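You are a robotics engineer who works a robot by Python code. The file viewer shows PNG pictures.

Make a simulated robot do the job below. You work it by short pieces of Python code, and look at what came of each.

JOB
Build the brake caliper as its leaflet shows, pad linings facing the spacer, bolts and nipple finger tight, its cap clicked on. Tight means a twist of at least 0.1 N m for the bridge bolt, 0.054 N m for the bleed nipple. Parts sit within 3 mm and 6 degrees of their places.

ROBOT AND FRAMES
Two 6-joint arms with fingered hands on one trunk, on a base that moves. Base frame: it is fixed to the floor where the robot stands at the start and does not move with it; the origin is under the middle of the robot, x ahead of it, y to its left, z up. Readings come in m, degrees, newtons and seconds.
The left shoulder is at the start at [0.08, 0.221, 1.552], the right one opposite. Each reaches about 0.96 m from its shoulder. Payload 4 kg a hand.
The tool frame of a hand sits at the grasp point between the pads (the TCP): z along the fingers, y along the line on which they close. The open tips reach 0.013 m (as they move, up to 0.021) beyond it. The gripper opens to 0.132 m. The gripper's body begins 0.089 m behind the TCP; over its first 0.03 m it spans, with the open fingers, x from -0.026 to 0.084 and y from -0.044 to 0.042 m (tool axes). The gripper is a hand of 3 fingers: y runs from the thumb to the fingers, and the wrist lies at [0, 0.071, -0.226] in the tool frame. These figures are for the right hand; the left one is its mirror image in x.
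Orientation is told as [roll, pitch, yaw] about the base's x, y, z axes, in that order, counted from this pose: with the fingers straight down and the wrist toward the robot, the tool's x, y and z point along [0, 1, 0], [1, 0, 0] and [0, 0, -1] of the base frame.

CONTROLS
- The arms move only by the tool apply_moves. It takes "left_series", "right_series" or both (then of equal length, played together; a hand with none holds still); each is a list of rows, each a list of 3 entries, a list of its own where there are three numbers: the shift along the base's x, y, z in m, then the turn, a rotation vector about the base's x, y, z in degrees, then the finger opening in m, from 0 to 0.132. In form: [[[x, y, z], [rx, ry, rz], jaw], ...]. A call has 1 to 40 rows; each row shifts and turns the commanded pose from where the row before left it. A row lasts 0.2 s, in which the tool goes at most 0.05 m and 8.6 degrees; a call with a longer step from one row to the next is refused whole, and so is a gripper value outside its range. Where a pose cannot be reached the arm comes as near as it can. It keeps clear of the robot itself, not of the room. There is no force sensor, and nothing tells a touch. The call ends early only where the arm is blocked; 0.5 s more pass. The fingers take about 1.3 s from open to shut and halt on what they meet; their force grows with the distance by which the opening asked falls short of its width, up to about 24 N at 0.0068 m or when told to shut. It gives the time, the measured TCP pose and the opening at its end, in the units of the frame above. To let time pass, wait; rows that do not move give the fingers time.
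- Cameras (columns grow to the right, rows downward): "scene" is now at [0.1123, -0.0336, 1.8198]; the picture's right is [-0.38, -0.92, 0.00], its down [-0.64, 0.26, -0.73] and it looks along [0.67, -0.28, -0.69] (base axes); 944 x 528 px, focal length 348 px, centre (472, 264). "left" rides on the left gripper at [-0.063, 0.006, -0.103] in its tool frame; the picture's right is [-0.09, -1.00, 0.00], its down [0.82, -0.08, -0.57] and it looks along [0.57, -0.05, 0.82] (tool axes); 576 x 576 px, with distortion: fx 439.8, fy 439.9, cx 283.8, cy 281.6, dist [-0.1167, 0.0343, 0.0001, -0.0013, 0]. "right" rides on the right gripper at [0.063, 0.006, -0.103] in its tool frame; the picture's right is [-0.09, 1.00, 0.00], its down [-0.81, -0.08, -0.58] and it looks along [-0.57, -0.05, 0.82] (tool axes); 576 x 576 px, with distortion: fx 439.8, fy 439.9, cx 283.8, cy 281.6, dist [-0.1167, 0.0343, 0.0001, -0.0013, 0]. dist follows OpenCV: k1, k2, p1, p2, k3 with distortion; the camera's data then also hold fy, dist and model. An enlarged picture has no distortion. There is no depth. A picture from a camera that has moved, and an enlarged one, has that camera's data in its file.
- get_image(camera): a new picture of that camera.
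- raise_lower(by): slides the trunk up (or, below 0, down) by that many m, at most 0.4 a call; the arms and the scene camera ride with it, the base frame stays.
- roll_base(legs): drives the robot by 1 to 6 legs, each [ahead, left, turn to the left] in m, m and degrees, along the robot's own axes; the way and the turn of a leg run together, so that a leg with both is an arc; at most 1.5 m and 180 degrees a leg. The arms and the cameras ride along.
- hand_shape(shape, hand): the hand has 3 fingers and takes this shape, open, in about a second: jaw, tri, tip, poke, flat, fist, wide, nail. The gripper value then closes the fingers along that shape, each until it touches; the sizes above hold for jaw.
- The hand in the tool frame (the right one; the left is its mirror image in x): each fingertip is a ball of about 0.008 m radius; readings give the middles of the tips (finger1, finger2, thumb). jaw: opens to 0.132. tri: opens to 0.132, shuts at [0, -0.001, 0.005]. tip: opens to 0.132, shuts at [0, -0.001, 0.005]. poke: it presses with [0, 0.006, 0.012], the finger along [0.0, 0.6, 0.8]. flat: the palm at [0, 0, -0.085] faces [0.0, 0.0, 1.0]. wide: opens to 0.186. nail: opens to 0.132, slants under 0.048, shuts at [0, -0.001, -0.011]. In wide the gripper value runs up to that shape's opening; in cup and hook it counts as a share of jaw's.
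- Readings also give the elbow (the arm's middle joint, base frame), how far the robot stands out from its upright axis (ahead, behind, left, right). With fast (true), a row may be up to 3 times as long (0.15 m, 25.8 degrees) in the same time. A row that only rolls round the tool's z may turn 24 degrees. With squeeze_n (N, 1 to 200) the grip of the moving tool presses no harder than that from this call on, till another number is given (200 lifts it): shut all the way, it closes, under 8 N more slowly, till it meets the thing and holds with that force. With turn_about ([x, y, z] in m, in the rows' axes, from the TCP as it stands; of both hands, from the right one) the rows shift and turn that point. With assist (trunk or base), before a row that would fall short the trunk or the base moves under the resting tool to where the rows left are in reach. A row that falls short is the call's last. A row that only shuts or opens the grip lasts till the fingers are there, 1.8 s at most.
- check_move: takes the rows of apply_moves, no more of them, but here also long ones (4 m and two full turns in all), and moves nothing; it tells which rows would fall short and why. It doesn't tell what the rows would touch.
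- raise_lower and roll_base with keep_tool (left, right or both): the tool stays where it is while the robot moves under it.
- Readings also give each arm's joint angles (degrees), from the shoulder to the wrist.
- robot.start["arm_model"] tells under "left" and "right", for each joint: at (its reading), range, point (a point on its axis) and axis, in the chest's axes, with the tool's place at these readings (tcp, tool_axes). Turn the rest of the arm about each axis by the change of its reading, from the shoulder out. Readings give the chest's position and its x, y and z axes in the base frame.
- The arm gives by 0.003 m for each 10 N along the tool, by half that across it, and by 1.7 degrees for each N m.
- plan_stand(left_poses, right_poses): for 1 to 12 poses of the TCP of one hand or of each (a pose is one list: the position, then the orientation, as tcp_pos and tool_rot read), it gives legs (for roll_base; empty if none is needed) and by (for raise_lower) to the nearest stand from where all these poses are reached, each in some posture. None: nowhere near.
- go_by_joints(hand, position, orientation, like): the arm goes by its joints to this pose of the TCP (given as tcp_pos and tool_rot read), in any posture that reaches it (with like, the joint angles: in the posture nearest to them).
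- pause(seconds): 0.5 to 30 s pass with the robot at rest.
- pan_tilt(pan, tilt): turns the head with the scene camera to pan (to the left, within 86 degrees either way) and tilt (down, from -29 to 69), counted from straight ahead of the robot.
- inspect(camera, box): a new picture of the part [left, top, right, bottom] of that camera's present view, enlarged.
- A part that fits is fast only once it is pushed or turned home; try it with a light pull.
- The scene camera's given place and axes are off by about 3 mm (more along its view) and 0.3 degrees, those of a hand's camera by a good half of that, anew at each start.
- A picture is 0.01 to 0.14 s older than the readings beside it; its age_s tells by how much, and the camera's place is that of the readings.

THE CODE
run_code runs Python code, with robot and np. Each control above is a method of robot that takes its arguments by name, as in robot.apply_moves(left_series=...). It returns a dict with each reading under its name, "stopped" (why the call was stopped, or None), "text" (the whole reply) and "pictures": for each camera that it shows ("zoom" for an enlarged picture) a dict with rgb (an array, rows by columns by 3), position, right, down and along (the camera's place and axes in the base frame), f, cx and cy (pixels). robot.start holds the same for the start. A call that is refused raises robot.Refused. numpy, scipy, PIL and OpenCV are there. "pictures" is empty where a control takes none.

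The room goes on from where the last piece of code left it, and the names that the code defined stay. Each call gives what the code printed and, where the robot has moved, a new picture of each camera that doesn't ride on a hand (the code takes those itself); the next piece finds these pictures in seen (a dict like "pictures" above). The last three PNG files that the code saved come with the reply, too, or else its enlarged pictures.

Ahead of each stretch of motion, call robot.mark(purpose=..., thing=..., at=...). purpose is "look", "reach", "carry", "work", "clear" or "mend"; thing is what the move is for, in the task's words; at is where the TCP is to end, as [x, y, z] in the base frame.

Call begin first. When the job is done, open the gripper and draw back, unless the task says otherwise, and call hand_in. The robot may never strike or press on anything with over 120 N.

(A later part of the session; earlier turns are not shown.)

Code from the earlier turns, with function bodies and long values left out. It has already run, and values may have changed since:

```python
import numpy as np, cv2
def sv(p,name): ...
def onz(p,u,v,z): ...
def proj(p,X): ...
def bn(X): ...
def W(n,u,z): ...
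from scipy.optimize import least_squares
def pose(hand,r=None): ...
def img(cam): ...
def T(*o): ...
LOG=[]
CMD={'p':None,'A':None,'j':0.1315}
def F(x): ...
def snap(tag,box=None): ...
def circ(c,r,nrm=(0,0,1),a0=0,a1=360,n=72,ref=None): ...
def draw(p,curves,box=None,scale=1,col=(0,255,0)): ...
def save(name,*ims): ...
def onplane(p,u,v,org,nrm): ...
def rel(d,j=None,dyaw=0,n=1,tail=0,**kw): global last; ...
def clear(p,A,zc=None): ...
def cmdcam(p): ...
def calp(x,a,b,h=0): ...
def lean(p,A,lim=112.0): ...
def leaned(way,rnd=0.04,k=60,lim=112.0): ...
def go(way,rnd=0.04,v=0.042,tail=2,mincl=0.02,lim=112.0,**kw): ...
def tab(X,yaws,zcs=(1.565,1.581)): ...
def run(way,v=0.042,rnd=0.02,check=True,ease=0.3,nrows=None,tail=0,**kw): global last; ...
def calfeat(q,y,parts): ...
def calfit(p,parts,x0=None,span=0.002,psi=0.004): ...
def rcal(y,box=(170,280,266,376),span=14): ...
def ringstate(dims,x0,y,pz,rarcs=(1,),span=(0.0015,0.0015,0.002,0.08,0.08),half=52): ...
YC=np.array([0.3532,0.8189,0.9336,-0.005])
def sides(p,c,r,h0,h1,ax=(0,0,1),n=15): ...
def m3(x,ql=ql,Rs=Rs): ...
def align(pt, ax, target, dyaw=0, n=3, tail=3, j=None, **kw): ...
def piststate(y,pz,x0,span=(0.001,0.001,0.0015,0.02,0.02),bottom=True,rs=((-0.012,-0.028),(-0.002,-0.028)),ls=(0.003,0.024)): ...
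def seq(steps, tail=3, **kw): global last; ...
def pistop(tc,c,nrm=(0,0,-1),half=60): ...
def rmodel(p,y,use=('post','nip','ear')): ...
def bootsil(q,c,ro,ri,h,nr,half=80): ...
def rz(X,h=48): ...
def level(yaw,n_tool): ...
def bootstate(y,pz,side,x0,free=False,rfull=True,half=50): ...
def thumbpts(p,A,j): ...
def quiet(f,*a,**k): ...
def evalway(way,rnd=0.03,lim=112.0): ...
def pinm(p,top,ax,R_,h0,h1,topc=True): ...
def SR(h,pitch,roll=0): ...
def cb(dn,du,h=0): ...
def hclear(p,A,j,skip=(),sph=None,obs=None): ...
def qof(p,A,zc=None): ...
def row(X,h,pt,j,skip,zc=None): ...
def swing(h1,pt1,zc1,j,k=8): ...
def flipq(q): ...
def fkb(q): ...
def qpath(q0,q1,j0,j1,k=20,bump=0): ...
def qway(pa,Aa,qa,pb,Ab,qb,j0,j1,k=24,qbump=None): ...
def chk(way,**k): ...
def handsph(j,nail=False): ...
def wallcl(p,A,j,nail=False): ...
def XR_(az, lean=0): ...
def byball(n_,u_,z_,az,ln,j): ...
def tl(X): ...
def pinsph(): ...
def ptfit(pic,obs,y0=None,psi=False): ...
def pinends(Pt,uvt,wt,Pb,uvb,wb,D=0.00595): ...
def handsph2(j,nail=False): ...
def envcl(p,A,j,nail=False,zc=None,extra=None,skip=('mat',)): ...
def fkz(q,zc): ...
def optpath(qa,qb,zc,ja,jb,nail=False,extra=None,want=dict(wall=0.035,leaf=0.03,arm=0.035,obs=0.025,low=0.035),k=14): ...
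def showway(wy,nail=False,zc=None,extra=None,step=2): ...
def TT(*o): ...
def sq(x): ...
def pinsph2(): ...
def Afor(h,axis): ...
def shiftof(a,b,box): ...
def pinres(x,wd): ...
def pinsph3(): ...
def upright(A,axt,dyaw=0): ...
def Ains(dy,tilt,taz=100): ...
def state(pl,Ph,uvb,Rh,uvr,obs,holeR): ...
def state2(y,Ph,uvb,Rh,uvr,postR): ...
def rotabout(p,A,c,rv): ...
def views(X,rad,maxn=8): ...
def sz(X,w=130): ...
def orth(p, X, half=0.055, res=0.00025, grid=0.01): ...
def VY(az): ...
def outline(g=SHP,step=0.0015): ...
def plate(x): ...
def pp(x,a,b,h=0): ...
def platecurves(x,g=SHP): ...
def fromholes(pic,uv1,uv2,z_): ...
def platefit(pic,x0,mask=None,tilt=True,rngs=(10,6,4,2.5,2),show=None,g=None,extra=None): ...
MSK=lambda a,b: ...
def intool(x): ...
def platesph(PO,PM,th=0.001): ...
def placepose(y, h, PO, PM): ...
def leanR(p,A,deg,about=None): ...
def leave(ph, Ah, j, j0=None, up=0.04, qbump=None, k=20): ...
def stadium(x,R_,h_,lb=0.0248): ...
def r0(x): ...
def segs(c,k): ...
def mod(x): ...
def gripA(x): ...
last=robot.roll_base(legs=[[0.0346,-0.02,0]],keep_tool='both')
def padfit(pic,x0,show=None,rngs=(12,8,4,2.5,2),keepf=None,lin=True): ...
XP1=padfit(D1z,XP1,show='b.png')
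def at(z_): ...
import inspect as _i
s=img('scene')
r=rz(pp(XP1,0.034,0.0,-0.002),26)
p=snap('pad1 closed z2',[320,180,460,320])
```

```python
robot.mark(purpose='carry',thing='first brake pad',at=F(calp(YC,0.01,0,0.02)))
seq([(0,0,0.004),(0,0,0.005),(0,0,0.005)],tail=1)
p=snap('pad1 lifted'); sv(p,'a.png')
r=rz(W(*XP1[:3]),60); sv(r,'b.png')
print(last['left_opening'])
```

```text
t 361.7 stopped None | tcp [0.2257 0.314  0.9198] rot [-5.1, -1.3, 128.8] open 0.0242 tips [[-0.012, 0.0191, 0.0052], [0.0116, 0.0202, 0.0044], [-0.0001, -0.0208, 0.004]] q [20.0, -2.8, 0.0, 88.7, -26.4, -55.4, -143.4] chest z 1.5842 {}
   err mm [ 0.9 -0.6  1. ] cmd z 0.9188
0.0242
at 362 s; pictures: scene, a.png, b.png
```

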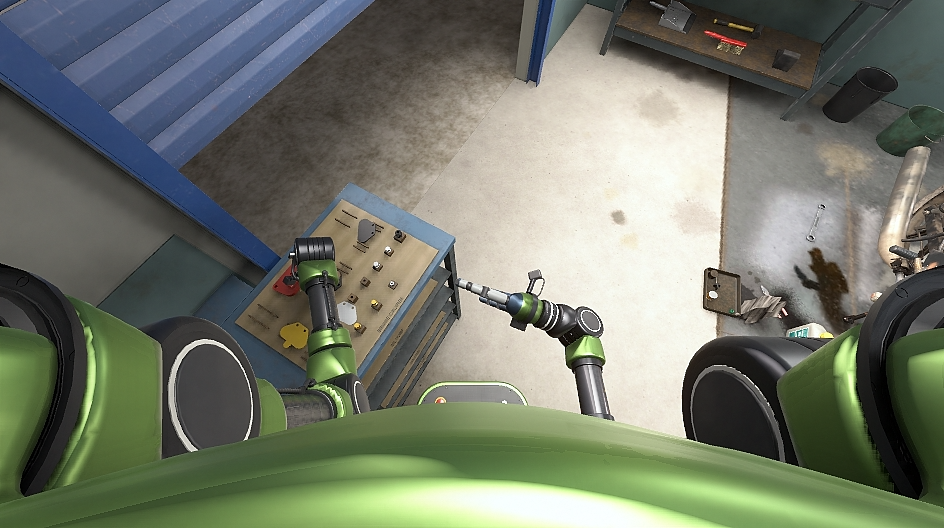

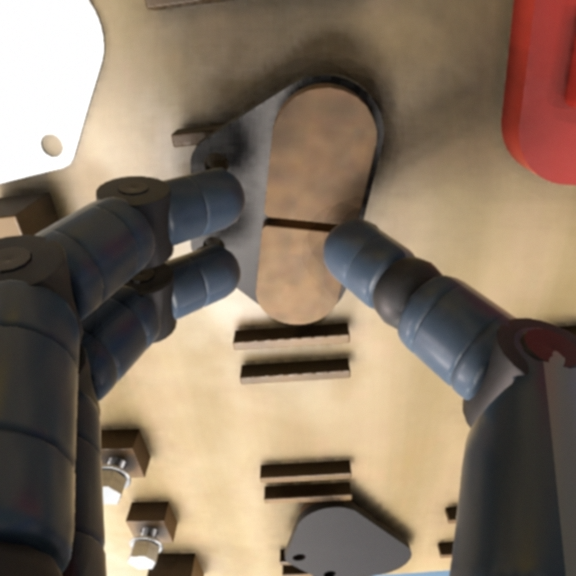

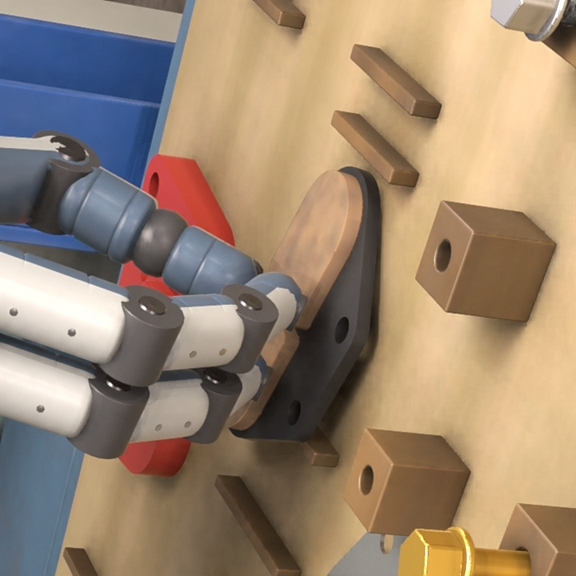

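```python
r=rz(pp(XP1,0.02,0.0,-0.002),40); sv(r,'b.png')
p=snap('pad1 after slip'); 
x=padfit(p,XP1,show='a.png',keepf=lambda a,b:(0.012<a<0.03 and abs(b)>0.022) or (a<-0.008 and b<-0.012))
print(x.round(4))
for az in (0,90,-90,180):
    for z in (0.96,1.0):
        pp_=W(0.353+0.01,0.8185,z)
        q=qof(pp_,VY(az)); print(az,z,None if q is None else np.round(q,0),clear(pp_,VY(az)),{k:round(float(v),3) for k,v in envcl(pp_,VY(az),0.053).items()})
print(qof(W(0.225,0.32,0.904),VY(-11)),qof(CMD['p'],CMD['A']))
```

```text
fit med px 0.23, inliers 94/145
[  0.2317   0.3151   0.8995 167.4865  -7.2332  -1.6118]
0 0.96 None None {'wall': 0.031, 'leaf': 0.048, 'arm': -1.0, 'obs': 0.004, 'low': 0.057}
0 1.0 [  87.   46.    0.   29.  -18. -111.  -28.] {'cl': np.float64(0.0914662912801548), 'q6': np.float64(111.09312702870884), 'D': np.float64(0.7127488252599287), 'q1': np.float64(86.74943126458933), 'q4': np.float64(29.446871239565663)} {'wall': 0.031, 'leaf': 0.056, 'arm': 0.091, 'obs': 0.013, 'low': 0.097}
90 0.96 [ 96.  42.   0.  28.  32. -96.  50.] {'cl': np.float64(0.06418968571799458), 'q6': np.float64(95.92843151764895), 'D': np.float64(0.7139160828900414), 'q1': np.float64(95.92468086920951), 'q4': np.float64(28.168843468988324)} {'wall': 0.054, 'leaf': 0.093, 'arm': 0.064, 'obs': -0.001, 'low': 0.057}
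90 1.0 [  96.   37.    0.   45.   33. -105.   56.] {'cl': np.float64(0.07014991392162953), 'q6': np.float64(105.49113391711201), 'D': np.float64(0.6923822755344855), 'q1': np.float64(95.92868847837835), 'q4': np.float64(44.50618062359465)} {'wall': 0.054, 'leaf': 0.101, 'arm': 0.07, 'obs': 0.017, 'low': 0.097}
-90 0.96 [  83.   24.    0.   61.  -39.  -71. -104.] {'cl': np.float64(0.02123416544018536), 'q6': np.float64(70.80363524707231), 'D': np.float64(0.657077295283879), 'q1': np.float64(83.30828389034481), 'q4': np.float64(60.74943264037983)} {'wall': 0.098, 'leaf': 0.05, 'arm': 0.021, 'obs': -0.001, 'low': 0.057}
-90 1.0 [  83.   23.    0.   69.  -38.  -77. -109.] {'cl': np.float64(0.03829349463374077), 'q6': np.float64(76.55491650141863), 'D': np.float64(0.6336150686520016), 'q1': np.float64(83.31243500827225), 'q4': np.float64(69.14748791566396)} {'wall': 0.098, 'leaf': 0.059, 'arm': 0.038, 'obs': 0.018, 'low': 0.097}
180 0.96 [ 94.  18.   0.  69.  26. -55. 137.] {'cl': np.float64(0.009292924775889139), 'q6': np.float64(54.93359788771625), 'D': np.float64(0.6349277450276674), 'q1': np.float64(94.08632255632432), 'q4': np.float64(68.70813042477808)} {'wall': 0.067, 'leaf': 0.051, 'arm': 0.009, 'obs': 0.008, 'low': 0.057}
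180 1.0 [ 94.  18.   0.  76.  24. -61. 140.] {'cl': np.float64(0.0354079981921818), 'q6': np.float64(61.272642529165644), 'D': np.float64(0.6106147601239865), 'q1': np.float64(94.09107860747655), 'q4': np.float64(76.4017182262367)} {'wall': 0.067, 'leaf': 0.067, 'arm': 0.035, 'obs': 0.018, 'low': 0.097}
[  30.2997   17.0381    0.       60.9978   13.385  -116.0133   20.646 ] [  19.4399   -2.6224    0.       88.2774  -27.1039  -55.1096 -142.3908]
at 362 s; pictures: b.png, a.png
```

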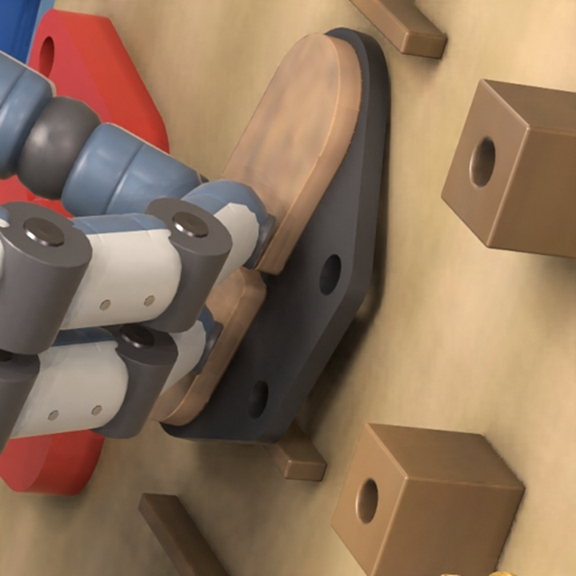

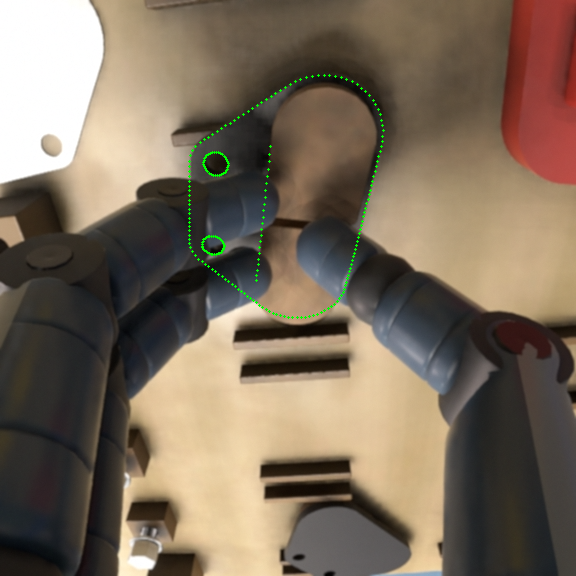

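```python
XP1b=x.copy()
pr=rz(pp(XP1,0.02,0.0,-0.002),40)
pl=snap('pad1 rail z',[150,100,290,290-50]); pcl=cmdcam(pl)
cs=platecurves(XP1b)
save('b.png',draw(pr,cs+[stadium(XP1b,0.0139,0.005)]))
sv(pl,'a.png')
print(bn(pr['position']),pr['f'])
```

```text
[-0.2693  0.1243  1.1432] 3033.1
at 362 s; pictures: b.png, a.png
```

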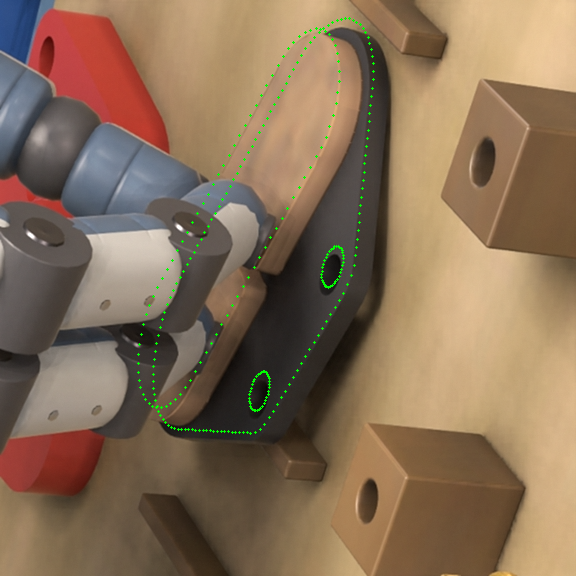

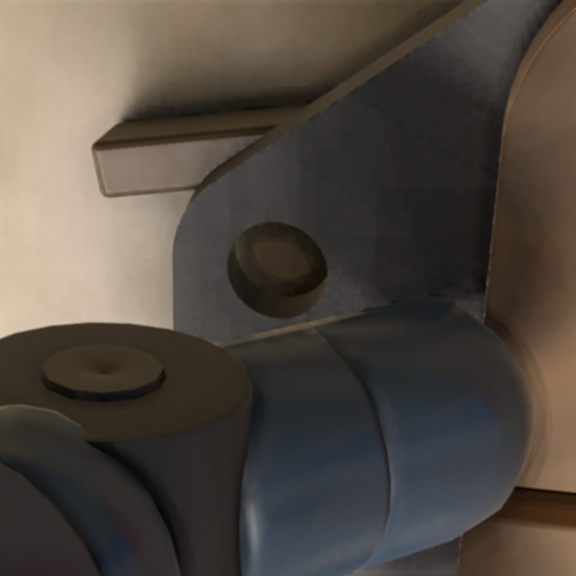

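```python
robot_now=robot.get_image(camera='right')
print(robot_now['left_fingertips'] if 'left_fingertips' in robot_now else list(robot_now.keys()))
tips=np.array(robot_now.get('left_fingertips',last['left_fingertips']))
print(tips, robot_now.get('left_opening'))
pr2=dict(pr); pr2['cx']=pr['cx']-2; pr2['cy']=pr['cy']+7
P0,A0=CMD['p'],CMD['A']
tt=tips if np.abs(tips).max()<0.2 else (tips-pose('left')[0])@pose('left')[1]
print(tt)
cv=[]
for t in tt:
    c=P0+A0@(t-[0,0,0.002]); d=c-pr['position']; d/=np.linalg.norm(d); cv.append(circ(c,0.008,d))
save('b.png',draw(pr2,cv+platecurves(XP1b)[:1],box=[100,130,340,400],scale=2.5))
pl=snap('x'); pcl=cmdcam(pl); cv=[]
for t in tt:
    c=P0+A0@(t-[0,0,0.002]); d=c-pcl['position']; d/=np.linalg.norm(d); cv.append(circ(c,0.008,d))
save('a.png',draw(pcl,cv,box=[150,130,400,340],scale=2.5))
```

```text
['stopped', 'text', 'taken', 'pictures']
[[-0.012   0.0191  0.0052]
 [ 0.0116  0.0202  0.0044]
 [-0.0001 -0.0208  0.004 ]] None
[[-0.012   0.0191  0.0052]
 [ 0.0116  0.0202  0.0044]
 [-0.0001 -0.0208  0.004 ]]
at 362 s; pictures: b.png, a.png
```

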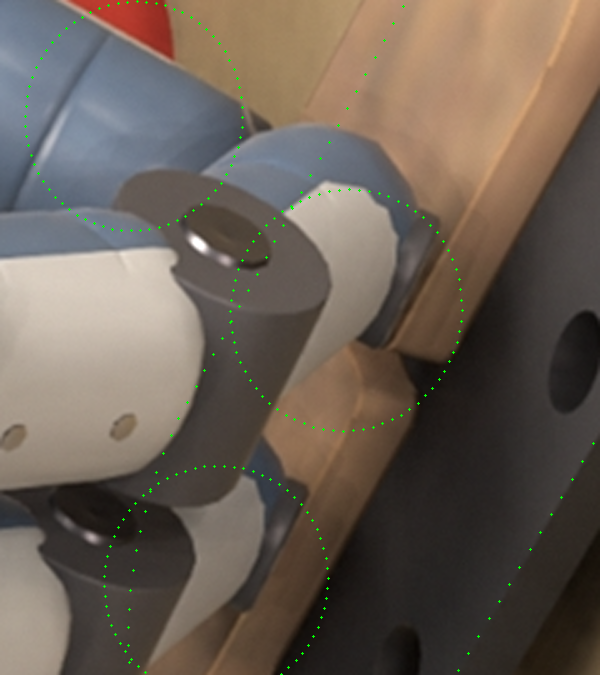

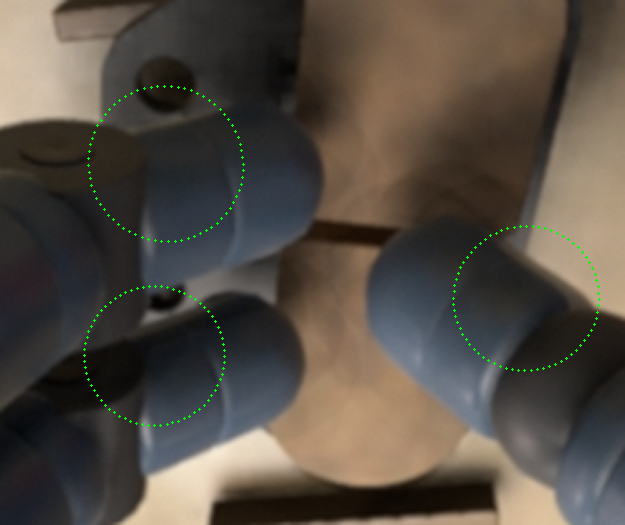

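```python
tt=np.array([[-0.012,0.008,0.005],[0.012,0.008,0.005],[0,-0.009,0.004]])
cv=[]
for t in tt:
    c=P0+A0@(t-[0,0,0.002]); d=c-pr['position']; d/=np.linalg.norm(d); cv.append(circ(c,0.008,d))
save('b.png',draw(pr2,cv+platecurves(XP1b)[:1],box=[100,130,340,400],scale=2.5))
cv=[]
for t in tt:
    c=P0+A0@(t-[0,0,0.002]); d=c-pcl['position']; d/=np.linalg.norm(d); cv.append(circ(c,0.008,d))
save('a.png',draw(pcl,cv,box=[150,130,400,340],scale=2.5))
```

```text
at 362 s; pictures: b.png, a.png
```

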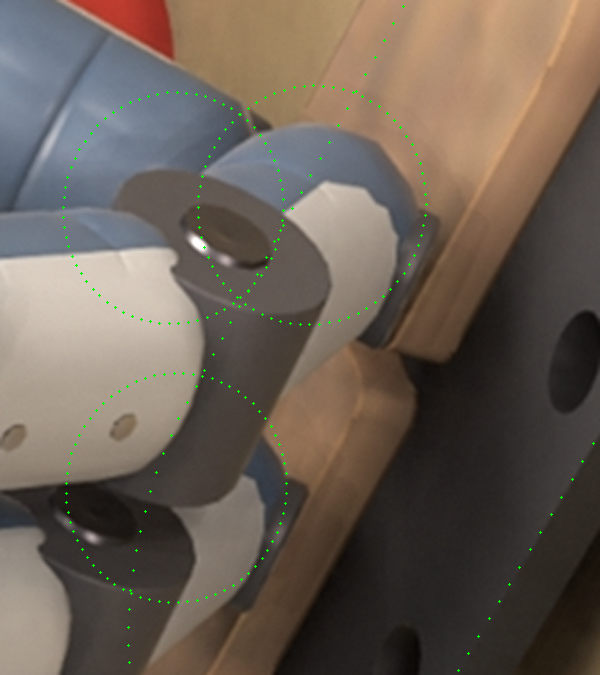

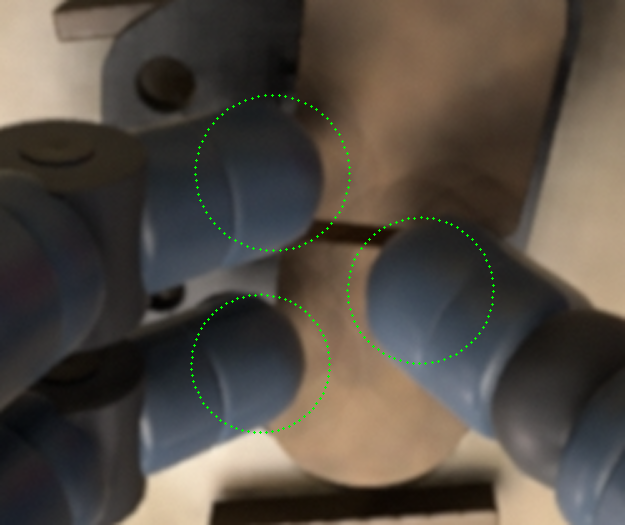

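```python
def offc(p):
    q=dict(p); s=p['f']/3033.1; q['cx']=p['cx']-2*s; q['cy']=p['cy']+7*s; return q
p26=offc(rz(pp(XP1,0.034,0.0,-0.002),26)); p60=offc(rz(W(*XP1[:3]),60))
def nailxz(pic,P,A,y,uv):
    X=onplane(pic,uv[0],uv[1],P+A@[0,y,0],A[:,1]); return (A.T@(X-P)).round(4)
print('now ',nailxz(pr2,P0,A0,0.0107-0.001,(272.8,216)))
Lp=[l for l in LOG if l['tag']=='pad1 pre'][-1]; Lc=[l for l in LOG if l['tag']=='pad1 closed'][-1]
print('closed',nailxz(p26,Lc['cmd'],Lc['cmdA'],0.0287-0.001,(382,224)),'f1',nailxz(p26,Lc['cmd'],Lc['cmdA'],0.0318-0.001,(300,397)))
print('now f1',nailxz(pr2,P0,A0,0.0107-0.001,(100+303/2.5,130+484/2.5)))
print('pre ',nailxz(p60,Lp['cmd'],Lp['cmdA'],0.0371-0.001,(378,365)),'f1',nailxz(p60,Lp['cmd'],Lp['cmdA'],0.0371-0.001,(340,433)))
# rail and mat from two cameras
pl=[l for l in LOG if l['tag']=='pad1 rail z'][-1]
print('rail top corners',T((cmdcam(pl),104,196),(pr2,287,459)) if 0 else '')
```

```text
now  [0.0142 0.0097 0.0112]
closed [0.0128 0.0277 0.0109] f1 [-0.0091  0.0308  0.0101]
now f1 [-0.0086  0.0097  0.0115]
pre  [0.0119 0.0361 0.0127] f1 [-0.0102  0.0361  0.0123]
rail top corners 
at 362 s; pictures: 900_zoom.png, 902_zoom.png
```

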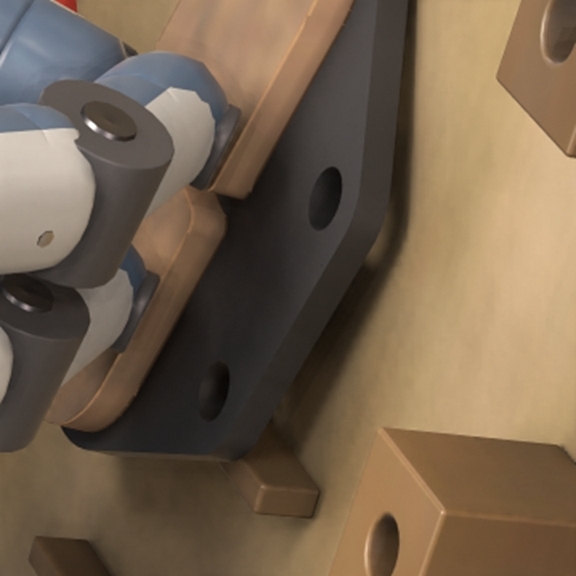

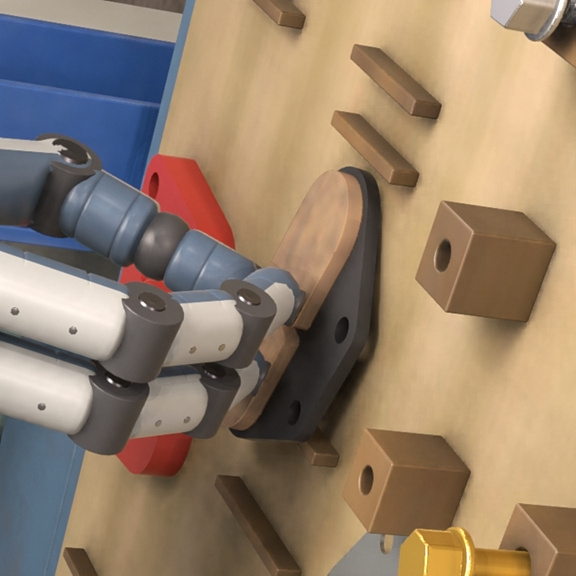

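```python
pcl=cmdcam(pl)
print(T((pcl,104,196),(offc(p26 if 0 else rz(pp(XP1,0.034,0.0,-0.002),26)),260,486)), T((pcl,94,147),(p26,254,513)), T((pcl,122,121),(p26,312,517)))
o,M=plate(XP1b)
for uv in [(104,196),(195,188),(94,147),(275,125)]:
    for z in (0.8977,):
        X=onz(pcl,uv[0],uv[1],z); print(uv,bn(X).round(4),(M.T@(X-o)).round(4))
for a,b in [(0.0364,-0.012),(0.0364,0.012),(-0.0169,0),(0,-0.0417)]:
    print(a,b,bn(pp(XP1b,a,b)).round(4))
```

```text
(array([0.1944, 0.3404, 0.8985]), array([0.3, 0.3])) (array([0.1944, 0.3438, 0.8982]), array([0.3, 0.3])) (array([0.1948, 0.344 , 0.8904]), array([0.2, 0.2]))
(104, 196) [0.1943 0.34   0.8977] [ 0.0418 -0.0158 -0.005 ]
(195, 188) [0.201  0.3399 0.8977] [ 0.0352 -0.0172 -0.005 ]
(94, 147) [0.1944 0.3434 0.8977] [ 0.0425 -0.0191 -0.0054]
(275, 125) [0.2075 0.3437 0.8977] [ 0.0297 -0.0222 -0.0055]
0.0364 -0.012 [0.1988 0.3345 0.902 ]
0.0364 0.012 [0.1936 0.3113 0.899 ]
-0.0169 0 [0.2482 0.3115 0.899 ]
0 -0.0417 [0.2407 0.3555 0.9047]
at 362 s; pictures: 904_zoom.png
```

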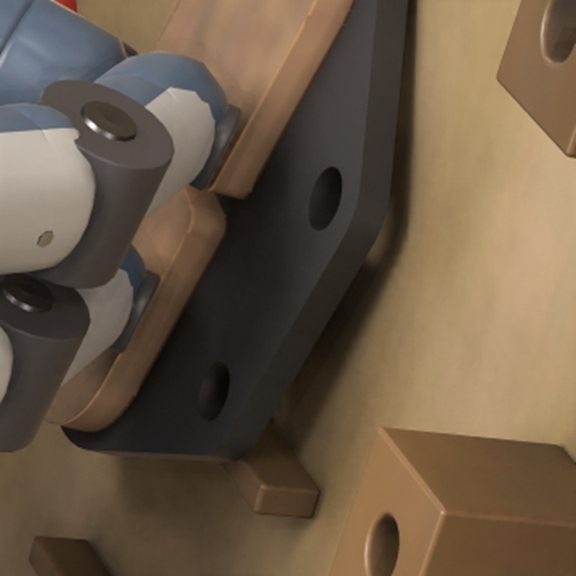

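```python
A=VY(167.5); ea=A[:,1]
c=pp(XP1b,0.0118+0.0006,0.0005); c[2]=0.9012
print(bn(c),hclear(c,A,0.062,('mat',),sph=handsph2(0.062,False))[:4])
print(qof(c,A))
S=handsph2(0.062,False); Pw=c+S[:,:3]@A.T; B=np.array([bn(q) for q in Pw])
d=np.sqrt(np.maximum(np.abs(B[:,0]-0.139)-0.0095,0)**2+np.maximum(np.abs(B[:,1]-0.322)-0.0095,0)**2+np.maximum(B[:,2]-0.910,0)**2)-S[:,3]
print('block',d.min())
robot.mark(purpose='mend',thing='first brake pad',at=F(c))
if d.min()>0.002:
    run([(c+[0,0,0.020],A,0.062)],nrows=3,tail=2,squeeze_n=12)
    p=snap('pad1 hover'); x=padfit(p,XP1b,show='a.png'); print(x.round(4)); intool(x)
```

```text
[0.2195 0.3173 0.9012] [('pad1', -0.0092), ('blk1', 0.004561026917913349), ('bridge', 0.02379599792953785), ('blk2', 0.033815031496702126)]
[  22.0723   -5.0608    0.       87.7579  -22.1597  -47.4955 -144.6984]
block 0.008219277013189566
t 363.9 stopped None | tcp [0.221  0.3168 0.9226] rot [0.1, -0.2, 126.9] open 0.0609 tips [[-0.0112, 0.0377, 0.0053], [0.0126, 0.0383, 0.0049], [-0.0001, -0.0402, 0.0036]] q [22.8, -5.8, 0.0, 92.2, -20.0, -51.1, -147.5] chest z 1.5842 {}
   err mm (n,u,z) [ 1.5 -0.4  1.4] rows 5
  fit med px 0.26, inliers 175/183
[  0.2313   0.3157   0.8991 167.7849  -6.7422  -0.9898]
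origin [-0.001  -0.0119  0.0221] holes [0.013  0.0169 0.0232] [-0.0147  0.017   0.02  ] normal [ 0.117 -0.018 -0.993] a [ 0.006  1.    -0.017]
at 364 s; pictures: scene, a.png
```

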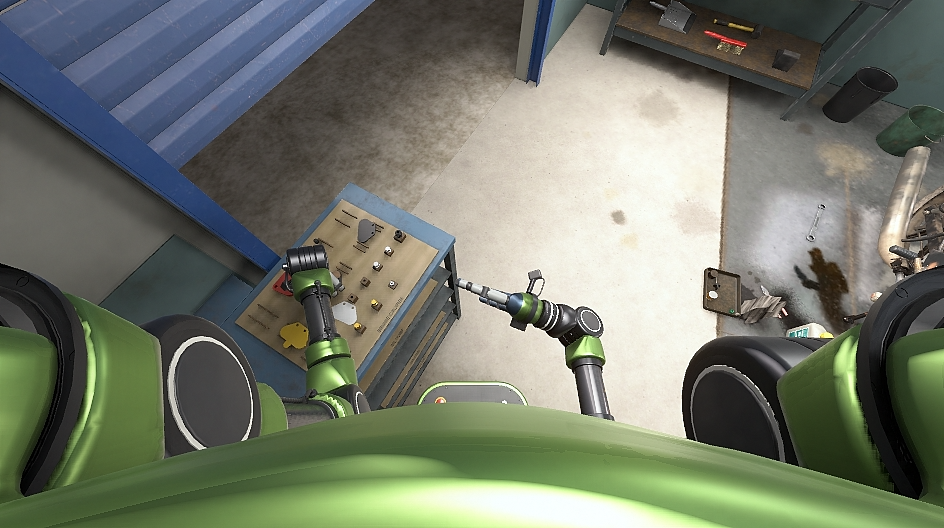

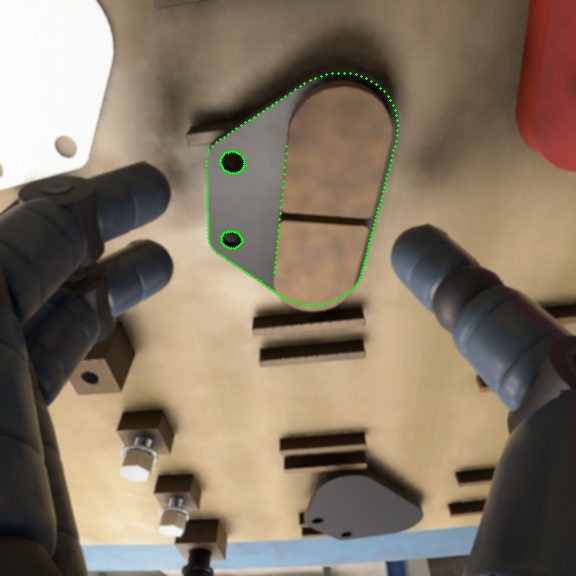

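```python
c=CMD['p']+[0,0,-0.0202]+0.0006*ea
run([(c,A,0.062)],nrows=3,tail=1)
run([(c+0.004*ea,A,0.053)],nrows=2,tail=0)
rel([0,0,0],j=0.0,tail=1,squeeze_n=12)
p=snap('pad1 closed3'); sv(p,'a.png')
r=rz(pp(XP1,0.034,0.0,-0.002),30); sv(r,'b.png')
```

```text
t 365.0 stopped None | tcp [0.2198 0.3174 0.9027] rot [0.1, -0.2, 126.9] open 0.0608 tips [[-0.0117, 0.0394, 0.0052], [0.0126, 0.0383, 0.0049], [-0.0001, -0.0402, 0.0036]] q [22.8, -5.3, 0.0, 88.3, -21.0, -47.8, -146.0] chest z 1.5842 {}
   err mm (n,u,z) [0.9 0.  1.7] rows 4
t 366.0 stopped None | tcp [0.2167 0.3177 0.9026] rot [0.1, -0.2, 126.9] open 0.0497 tips [[-0.0122, 0.0335, 0.0067], [0.0111, 0.0334, 0.0059], [0.0007, -0.0334, 0.0036]] q [22.5, -5.8, 0.0, 88.9, -21.3, -48.0, -145.6] chest z 1.5842 {}
   err mm (n,u,z) [ 1.7 -0.6  1.6] rows 2
t 367.0 stopped None | tcp [0.2155 0.3185 0.9042] rot [0.1, 0.0, 126.8] open 0.0483 tips [[-0.0118, 0.0321, 0.0051], [0.0127, 0.0311, 0.0051], [-0.0001, -0.0305, 0.0029]] q [22.4, -5.9, 0.0, 89.1, -21.3, -48.0, -145.5] chest z 1.5839 {}
   err mm [0.5 0.2 3.2]
at 367 s; pictures: scene, a.png, b.png
```

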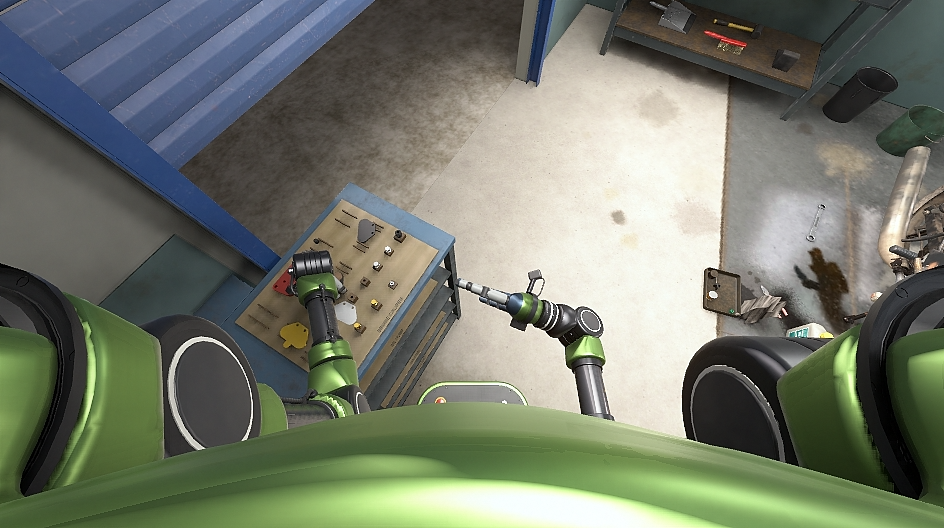

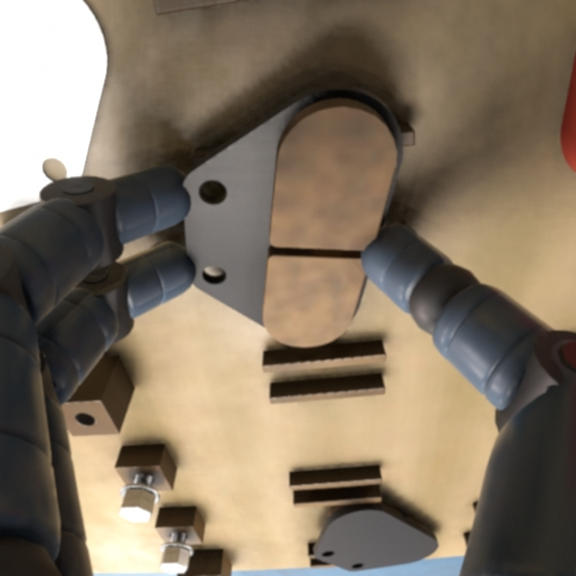

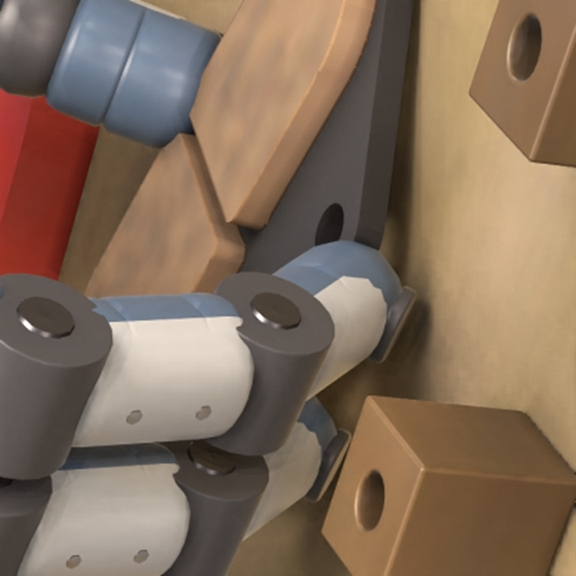

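```python
robot.mark(purpose='carry',thing='first brake pad',at=F(calp(YC,0.01,0,0.02)))
seq([(0,0,0.005),(0,0,0.007),(0,0,0.007)],tail=1)
p=snap('pad1 lifted3'); sv(p,'a.png')
r=rz(W(*XP1[:3]),60); sv(r,'b.png')
```

```text
t 368.3 stopped None | tcp [0.2165 0.3183 0.9219] rot [0.1, -0.2, 126.9] open 0.0331 tips [[-0.0121, 0.0203, 0.0031], [0.0125, 0.0204, 0.0032], [0.0007, -0.0181, 0.0001]] q [22.6, -6.4, 0.0, 92.7, -20.2, -51.0, -147.2] chest z 1.5854 {}
   err mm [ 1.5 -0.   1.9] cmd z 0.9200
at 369 s; pictures: scene, a.png, b.png
```

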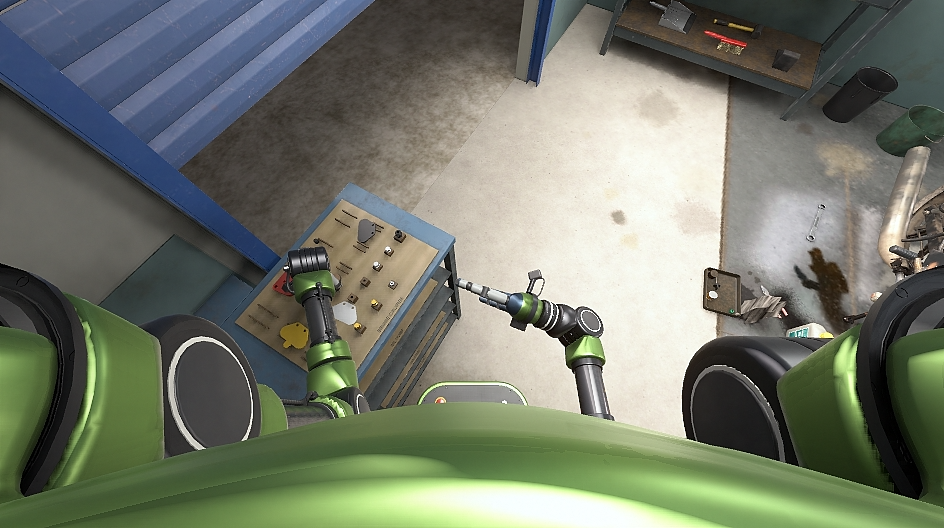

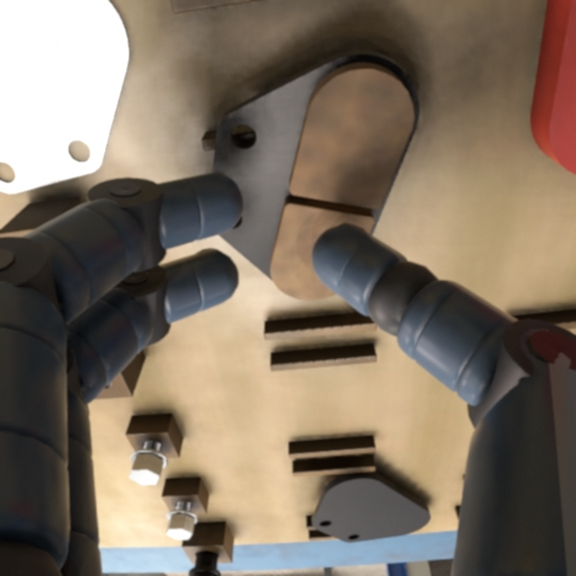

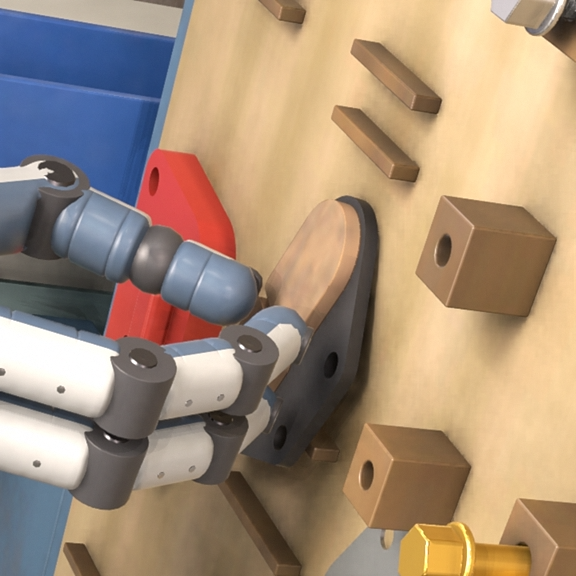

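```python
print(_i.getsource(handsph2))
p=snap('pad1 after slip3')
x0=XP1b+[-0.002,0.009,0.001,-12,-1,0]
x=padfit(p,x0,show='a.png',rngs=(20,12,8,4,2.5,2),keepf=lambda a,b:(b<-0.004) or (0.012<a<0.025) ); print(x.round(4))
for i,l in enumerate(LOG):
    t=l.get('tips')
    if t is not None and t[0][2]<-0.004: print(i,l['tag'],l['rgb'].shape[0],int(l['f']),np.round(t[0],4),np.round(t[2],4))
```

```text
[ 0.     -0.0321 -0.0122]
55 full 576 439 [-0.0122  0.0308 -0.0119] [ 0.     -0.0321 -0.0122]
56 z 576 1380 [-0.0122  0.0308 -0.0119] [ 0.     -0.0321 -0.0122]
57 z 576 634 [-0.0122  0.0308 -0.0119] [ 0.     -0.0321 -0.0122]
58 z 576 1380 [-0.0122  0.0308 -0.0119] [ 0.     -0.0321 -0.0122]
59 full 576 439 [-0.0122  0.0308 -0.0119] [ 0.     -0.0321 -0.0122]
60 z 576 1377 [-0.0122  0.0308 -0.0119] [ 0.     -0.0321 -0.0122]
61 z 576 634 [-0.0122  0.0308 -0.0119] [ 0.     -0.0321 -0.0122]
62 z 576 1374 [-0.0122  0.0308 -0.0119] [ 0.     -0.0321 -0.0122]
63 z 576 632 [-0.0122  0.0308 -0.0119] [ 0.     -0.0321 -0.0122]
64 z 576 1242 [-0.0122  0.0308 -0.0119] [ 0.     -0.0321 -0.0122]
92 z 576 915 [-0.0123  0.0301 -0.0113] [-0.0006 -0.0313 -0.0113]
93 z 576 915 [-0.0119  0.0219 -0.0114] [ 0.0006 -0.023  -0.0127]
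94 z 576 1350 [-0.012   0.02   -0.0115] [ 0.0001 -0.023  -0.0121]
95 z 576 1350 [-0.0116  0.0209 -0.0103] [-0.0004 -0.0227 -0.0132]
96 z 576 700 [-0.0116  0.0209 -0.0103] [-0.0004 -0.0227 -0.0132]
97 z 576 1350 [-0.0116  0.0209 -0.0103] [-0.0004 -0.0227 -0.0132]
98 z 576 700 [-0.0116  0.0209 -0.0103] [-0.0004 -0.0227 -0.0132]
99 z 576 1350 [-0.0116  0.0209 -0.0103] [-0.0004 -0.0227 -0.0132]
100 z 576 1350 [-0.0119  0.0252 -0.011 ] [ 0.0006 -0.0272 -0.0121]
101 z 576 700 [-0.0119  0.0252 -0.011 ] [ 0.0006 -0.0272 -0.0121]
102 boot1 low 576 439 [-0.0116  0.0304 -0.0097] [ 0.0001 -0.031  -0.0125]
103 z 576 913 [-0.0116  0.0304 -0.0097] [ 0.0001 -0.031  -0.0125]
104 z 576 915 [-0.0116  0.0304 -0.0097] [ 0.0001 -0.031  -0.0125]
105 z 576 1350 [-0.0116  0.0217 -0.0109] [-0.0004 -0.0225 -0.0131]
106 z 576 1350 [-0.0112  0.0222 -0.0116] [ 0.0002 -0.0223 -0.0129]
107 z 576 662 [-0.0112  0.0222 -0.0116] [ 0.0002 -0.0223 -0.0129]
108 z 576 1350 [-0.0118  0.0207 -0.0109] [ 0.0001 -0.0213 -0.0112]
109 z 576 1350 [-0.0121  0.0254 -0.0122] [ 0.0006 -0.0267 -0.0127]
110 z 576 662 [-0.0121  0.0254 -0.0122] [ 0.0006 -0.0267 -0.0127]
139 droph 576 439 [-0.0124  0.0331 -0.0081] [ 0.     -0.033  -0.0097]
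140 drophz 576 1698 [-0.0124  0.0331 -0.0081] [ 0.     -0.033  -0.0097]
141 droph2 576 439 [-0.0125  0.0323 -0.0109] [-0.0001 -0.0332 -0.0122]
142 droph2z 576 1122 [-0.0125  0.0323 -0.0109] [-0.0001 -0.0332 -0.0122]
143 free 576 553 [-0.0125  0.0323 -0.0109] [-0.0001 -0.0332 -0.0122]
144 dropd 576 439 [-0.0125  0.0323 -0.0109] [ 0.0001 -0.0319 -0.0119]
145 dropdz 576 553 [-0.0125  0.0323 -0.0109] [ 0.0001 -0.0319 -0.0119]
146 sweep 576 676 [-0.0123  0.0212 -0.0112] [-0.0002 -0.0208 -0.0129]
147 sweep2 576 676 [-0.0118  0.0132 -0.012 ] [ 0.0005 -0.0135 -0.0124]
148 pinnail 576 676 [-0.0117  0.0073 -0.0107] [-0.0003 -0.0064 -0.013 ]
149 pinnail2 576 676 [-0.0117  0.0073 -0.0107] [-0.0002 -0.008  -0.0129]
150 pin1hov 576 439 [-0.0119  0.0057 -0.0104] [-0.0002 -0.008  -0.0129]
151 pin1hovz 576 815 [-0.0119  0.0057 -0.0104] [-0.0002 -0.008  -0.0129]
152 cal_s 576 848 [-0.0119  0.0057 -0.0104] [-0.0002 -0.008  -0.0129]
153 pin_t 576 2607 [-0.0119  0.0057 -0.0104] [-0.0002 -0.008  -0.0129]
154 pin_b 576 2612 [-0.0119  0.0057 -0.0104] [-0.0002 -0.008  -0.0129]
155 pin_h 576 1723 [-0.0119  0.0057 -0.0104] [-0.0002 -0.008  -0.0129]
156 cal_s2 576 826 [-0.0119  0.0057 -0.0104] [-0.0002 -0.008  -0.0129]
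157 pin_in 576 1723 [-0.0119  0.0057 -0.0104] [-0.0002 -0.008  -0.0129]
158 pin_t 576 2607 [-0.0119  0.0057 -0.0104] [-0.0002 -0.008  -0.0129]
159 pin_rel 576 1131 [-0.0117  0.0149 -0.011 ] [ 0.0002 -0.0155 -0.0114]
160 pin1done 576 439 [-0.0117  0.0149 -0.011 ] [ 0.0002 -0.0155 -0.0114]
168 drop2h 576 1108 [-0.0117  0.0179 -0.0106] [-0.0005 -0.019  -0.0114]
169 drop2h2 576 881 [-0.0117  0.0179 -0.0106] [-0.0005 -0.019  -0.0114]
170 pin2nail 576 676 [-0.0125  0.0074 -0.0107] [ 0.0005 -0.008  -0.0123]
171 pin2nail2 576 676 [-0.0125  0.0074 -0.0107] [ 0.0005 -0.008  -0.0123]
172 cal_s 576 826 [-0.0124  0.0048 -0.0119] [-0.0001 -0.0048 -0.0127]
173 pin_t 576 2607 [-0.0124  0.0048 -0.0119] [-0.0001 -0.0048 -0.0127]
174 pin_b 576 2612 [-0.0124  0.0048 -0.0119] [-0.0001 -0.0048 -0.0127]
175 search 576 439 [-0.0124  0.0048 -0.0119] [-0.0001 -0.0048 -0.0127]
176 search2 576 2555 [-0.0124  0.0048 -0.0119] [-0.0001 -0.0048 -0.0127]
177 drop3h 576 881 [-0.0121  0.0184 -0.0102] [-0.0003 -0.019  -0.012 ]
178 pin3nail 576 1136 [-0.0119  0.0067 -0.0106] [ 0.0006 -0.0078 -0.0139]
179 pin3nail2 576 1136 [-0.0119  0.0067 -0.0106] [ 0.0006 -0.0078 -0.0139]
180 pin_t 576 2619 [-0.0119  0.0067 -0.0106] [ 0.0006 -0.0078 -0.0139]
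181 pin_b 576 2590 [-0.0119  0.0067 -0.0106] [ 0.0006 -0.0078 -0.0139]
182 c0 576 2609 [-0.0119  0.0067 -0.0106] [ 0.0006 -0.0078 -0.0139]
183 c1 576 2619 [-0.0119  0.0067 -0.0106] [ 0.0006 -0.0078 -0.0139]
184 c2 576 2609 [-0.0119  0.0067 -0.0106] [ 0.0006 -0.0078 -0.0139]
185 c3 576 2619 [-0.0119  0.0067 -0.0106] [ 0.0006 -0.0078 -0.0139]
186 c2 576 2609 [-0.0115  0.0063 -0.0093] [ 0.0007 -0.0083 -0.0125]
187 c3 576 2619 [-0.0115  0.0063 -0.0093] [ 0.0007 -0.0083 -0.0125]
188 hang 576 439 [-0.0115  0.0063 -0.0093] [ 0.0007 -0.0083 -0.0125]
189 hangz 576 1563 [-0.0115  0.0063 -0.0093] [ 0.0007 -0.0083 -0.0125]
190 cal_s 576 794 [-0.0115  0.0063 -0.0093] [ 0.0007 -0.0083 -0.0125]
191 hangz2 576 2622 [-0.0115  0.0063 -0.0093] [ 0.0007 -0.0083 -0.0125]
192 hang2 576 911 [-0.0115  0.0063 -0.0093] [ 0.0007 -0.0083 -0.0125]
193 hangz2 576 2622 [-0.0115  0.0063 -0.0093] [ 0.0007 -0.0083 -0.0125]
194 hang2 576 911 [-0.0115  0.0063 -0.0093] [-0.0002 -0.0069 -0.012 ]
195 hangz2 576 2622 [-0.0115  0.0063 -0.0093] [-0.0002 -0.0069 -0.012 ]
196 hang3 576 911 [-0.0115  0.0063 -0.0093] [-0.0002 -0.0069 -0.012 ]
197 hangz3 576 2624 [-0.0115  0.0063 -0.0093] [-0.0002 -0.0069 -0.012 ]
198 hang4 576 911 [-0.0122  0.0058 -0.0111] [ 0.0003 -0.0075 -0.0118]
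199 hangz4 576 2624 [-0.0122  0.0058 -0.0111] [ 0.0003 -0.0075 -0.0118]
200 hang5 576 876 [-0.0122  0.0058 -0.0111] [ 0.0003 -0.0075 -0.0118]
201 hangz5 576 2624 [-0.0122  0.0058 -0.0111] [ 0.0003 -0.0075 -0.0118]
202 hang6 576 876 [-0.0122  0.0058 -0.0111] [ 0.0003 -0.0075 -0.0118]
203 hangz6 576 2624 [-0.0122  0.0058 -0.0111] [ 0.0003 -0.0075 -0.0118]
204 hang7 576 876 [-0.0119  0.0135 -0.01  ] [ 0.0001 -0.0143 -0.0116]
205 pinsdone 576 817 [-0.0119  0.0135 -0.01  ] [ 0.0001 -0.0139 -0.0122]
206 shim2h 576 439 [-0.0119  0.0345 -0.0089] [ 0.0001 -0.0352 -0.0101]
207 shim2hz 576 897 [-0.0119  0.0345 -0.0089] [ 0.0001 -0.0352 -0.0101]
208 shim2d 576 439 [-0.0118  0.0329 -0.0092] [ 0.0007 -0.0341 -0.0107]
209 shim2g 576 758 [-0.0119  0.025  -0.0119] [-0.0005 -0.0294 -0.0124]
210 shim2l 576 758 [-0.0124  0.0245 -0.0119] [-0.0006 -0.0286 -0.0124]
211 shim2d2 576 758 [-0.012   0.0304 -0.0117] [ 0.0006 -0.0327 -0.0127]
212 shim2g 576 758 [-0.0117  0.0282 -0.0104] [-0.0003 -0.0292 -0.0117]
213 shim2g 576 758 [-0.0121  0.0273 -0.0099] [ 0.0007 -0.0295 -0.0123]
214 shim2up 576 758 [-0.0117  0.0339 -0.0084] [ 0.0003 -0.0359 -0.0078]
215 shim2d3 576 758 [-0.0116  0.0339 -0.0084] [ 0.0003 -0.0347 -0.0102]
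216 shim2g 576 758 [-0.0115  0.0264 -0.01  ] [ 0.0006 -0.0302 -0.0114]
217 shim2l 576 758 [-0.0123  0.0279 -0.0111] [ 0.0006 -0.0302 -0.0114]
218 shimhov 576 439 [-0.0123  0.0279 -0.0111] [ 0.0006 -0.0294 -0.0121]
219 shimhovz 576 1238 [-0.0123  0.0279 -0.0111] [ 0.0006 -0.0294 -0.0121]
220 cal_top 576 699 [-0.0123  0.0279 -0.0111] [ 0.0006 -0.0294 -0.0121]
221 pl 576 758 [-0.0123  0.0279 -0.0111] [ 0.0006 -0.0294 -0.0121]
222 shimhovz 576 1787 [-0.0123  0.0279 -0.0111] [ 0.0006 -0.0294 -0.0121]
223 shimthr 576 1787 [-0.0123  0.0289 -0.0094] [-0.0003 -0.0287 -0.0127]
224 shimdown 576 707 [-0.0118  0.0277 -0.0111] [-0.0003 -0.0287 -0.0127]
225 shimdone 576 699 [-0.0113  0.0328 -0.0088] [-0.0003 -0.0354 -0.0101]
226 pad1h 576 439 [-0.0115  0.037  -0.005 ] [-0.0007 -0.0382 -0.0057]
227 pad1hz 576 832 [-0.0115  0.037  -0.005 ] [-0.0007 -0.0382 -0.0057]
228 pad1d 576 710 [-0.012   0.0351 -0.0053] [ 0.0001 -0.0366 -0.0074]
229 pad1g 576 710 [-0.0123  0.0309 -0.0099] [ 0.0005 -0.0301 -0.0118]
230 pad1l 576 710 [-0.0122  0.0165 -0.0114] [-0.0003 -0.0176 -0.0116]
at 369 s; pictures: a.png
```

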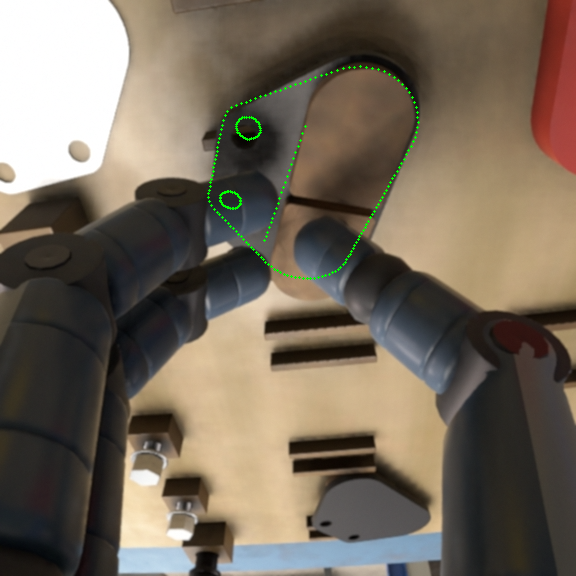

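```python
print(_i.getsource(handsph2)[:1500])
L3=[l for l in LOG if l['tag']=='pad1 lifted3'][-1]; pc=cmdcam(L3)
obs=[((0.0289,-0.0139,0),(243,136)),((0.0139,0,0.005),(291,197)),((-0.0139,0,0.005),(375,210))]
def res(x): return np.r_[np.concatenate([np.ravel(proj(pc,pp(x,*k)))-np.array(uv) for k,uv in obs]),(x[2]-0.9005)*3000,(x[4]+8.5)*1,(x[5])*1]
s=least_squares(res,np.array([0.229,0.326,0.9,156,-8,0]),x_scale=[1e-3]*3+[1,1,1]); print(s.x.round(4),s.fun.round(1))
x=padfit(L3,s.x,show='a.png',rngs=(6,4,2.5,2),keepf=lambda a,b:(b<0.004 and a>0.012) or (0.012<a<0.028) or (a<-0.012 and -0.034<b<0)); print(x.round(4)); XP1c=x.copy()
save('b.png',LOG[147]['rgb'],LOG[230]['rgb']); save('c.png',LOG[148]['rgb'],LOG[229]['rgb'])
```

```text
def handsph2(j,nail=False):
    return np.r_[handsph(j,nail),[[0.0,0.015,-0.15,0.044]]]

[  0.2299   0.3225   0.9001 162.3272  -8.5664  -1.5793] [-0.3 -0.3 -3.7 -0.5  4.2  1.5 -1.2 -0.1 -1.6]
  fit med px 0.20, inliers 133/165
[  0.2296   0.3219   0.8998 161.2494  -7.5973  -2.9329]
at 369 s; pictures: a.png, b.png, c.png
```

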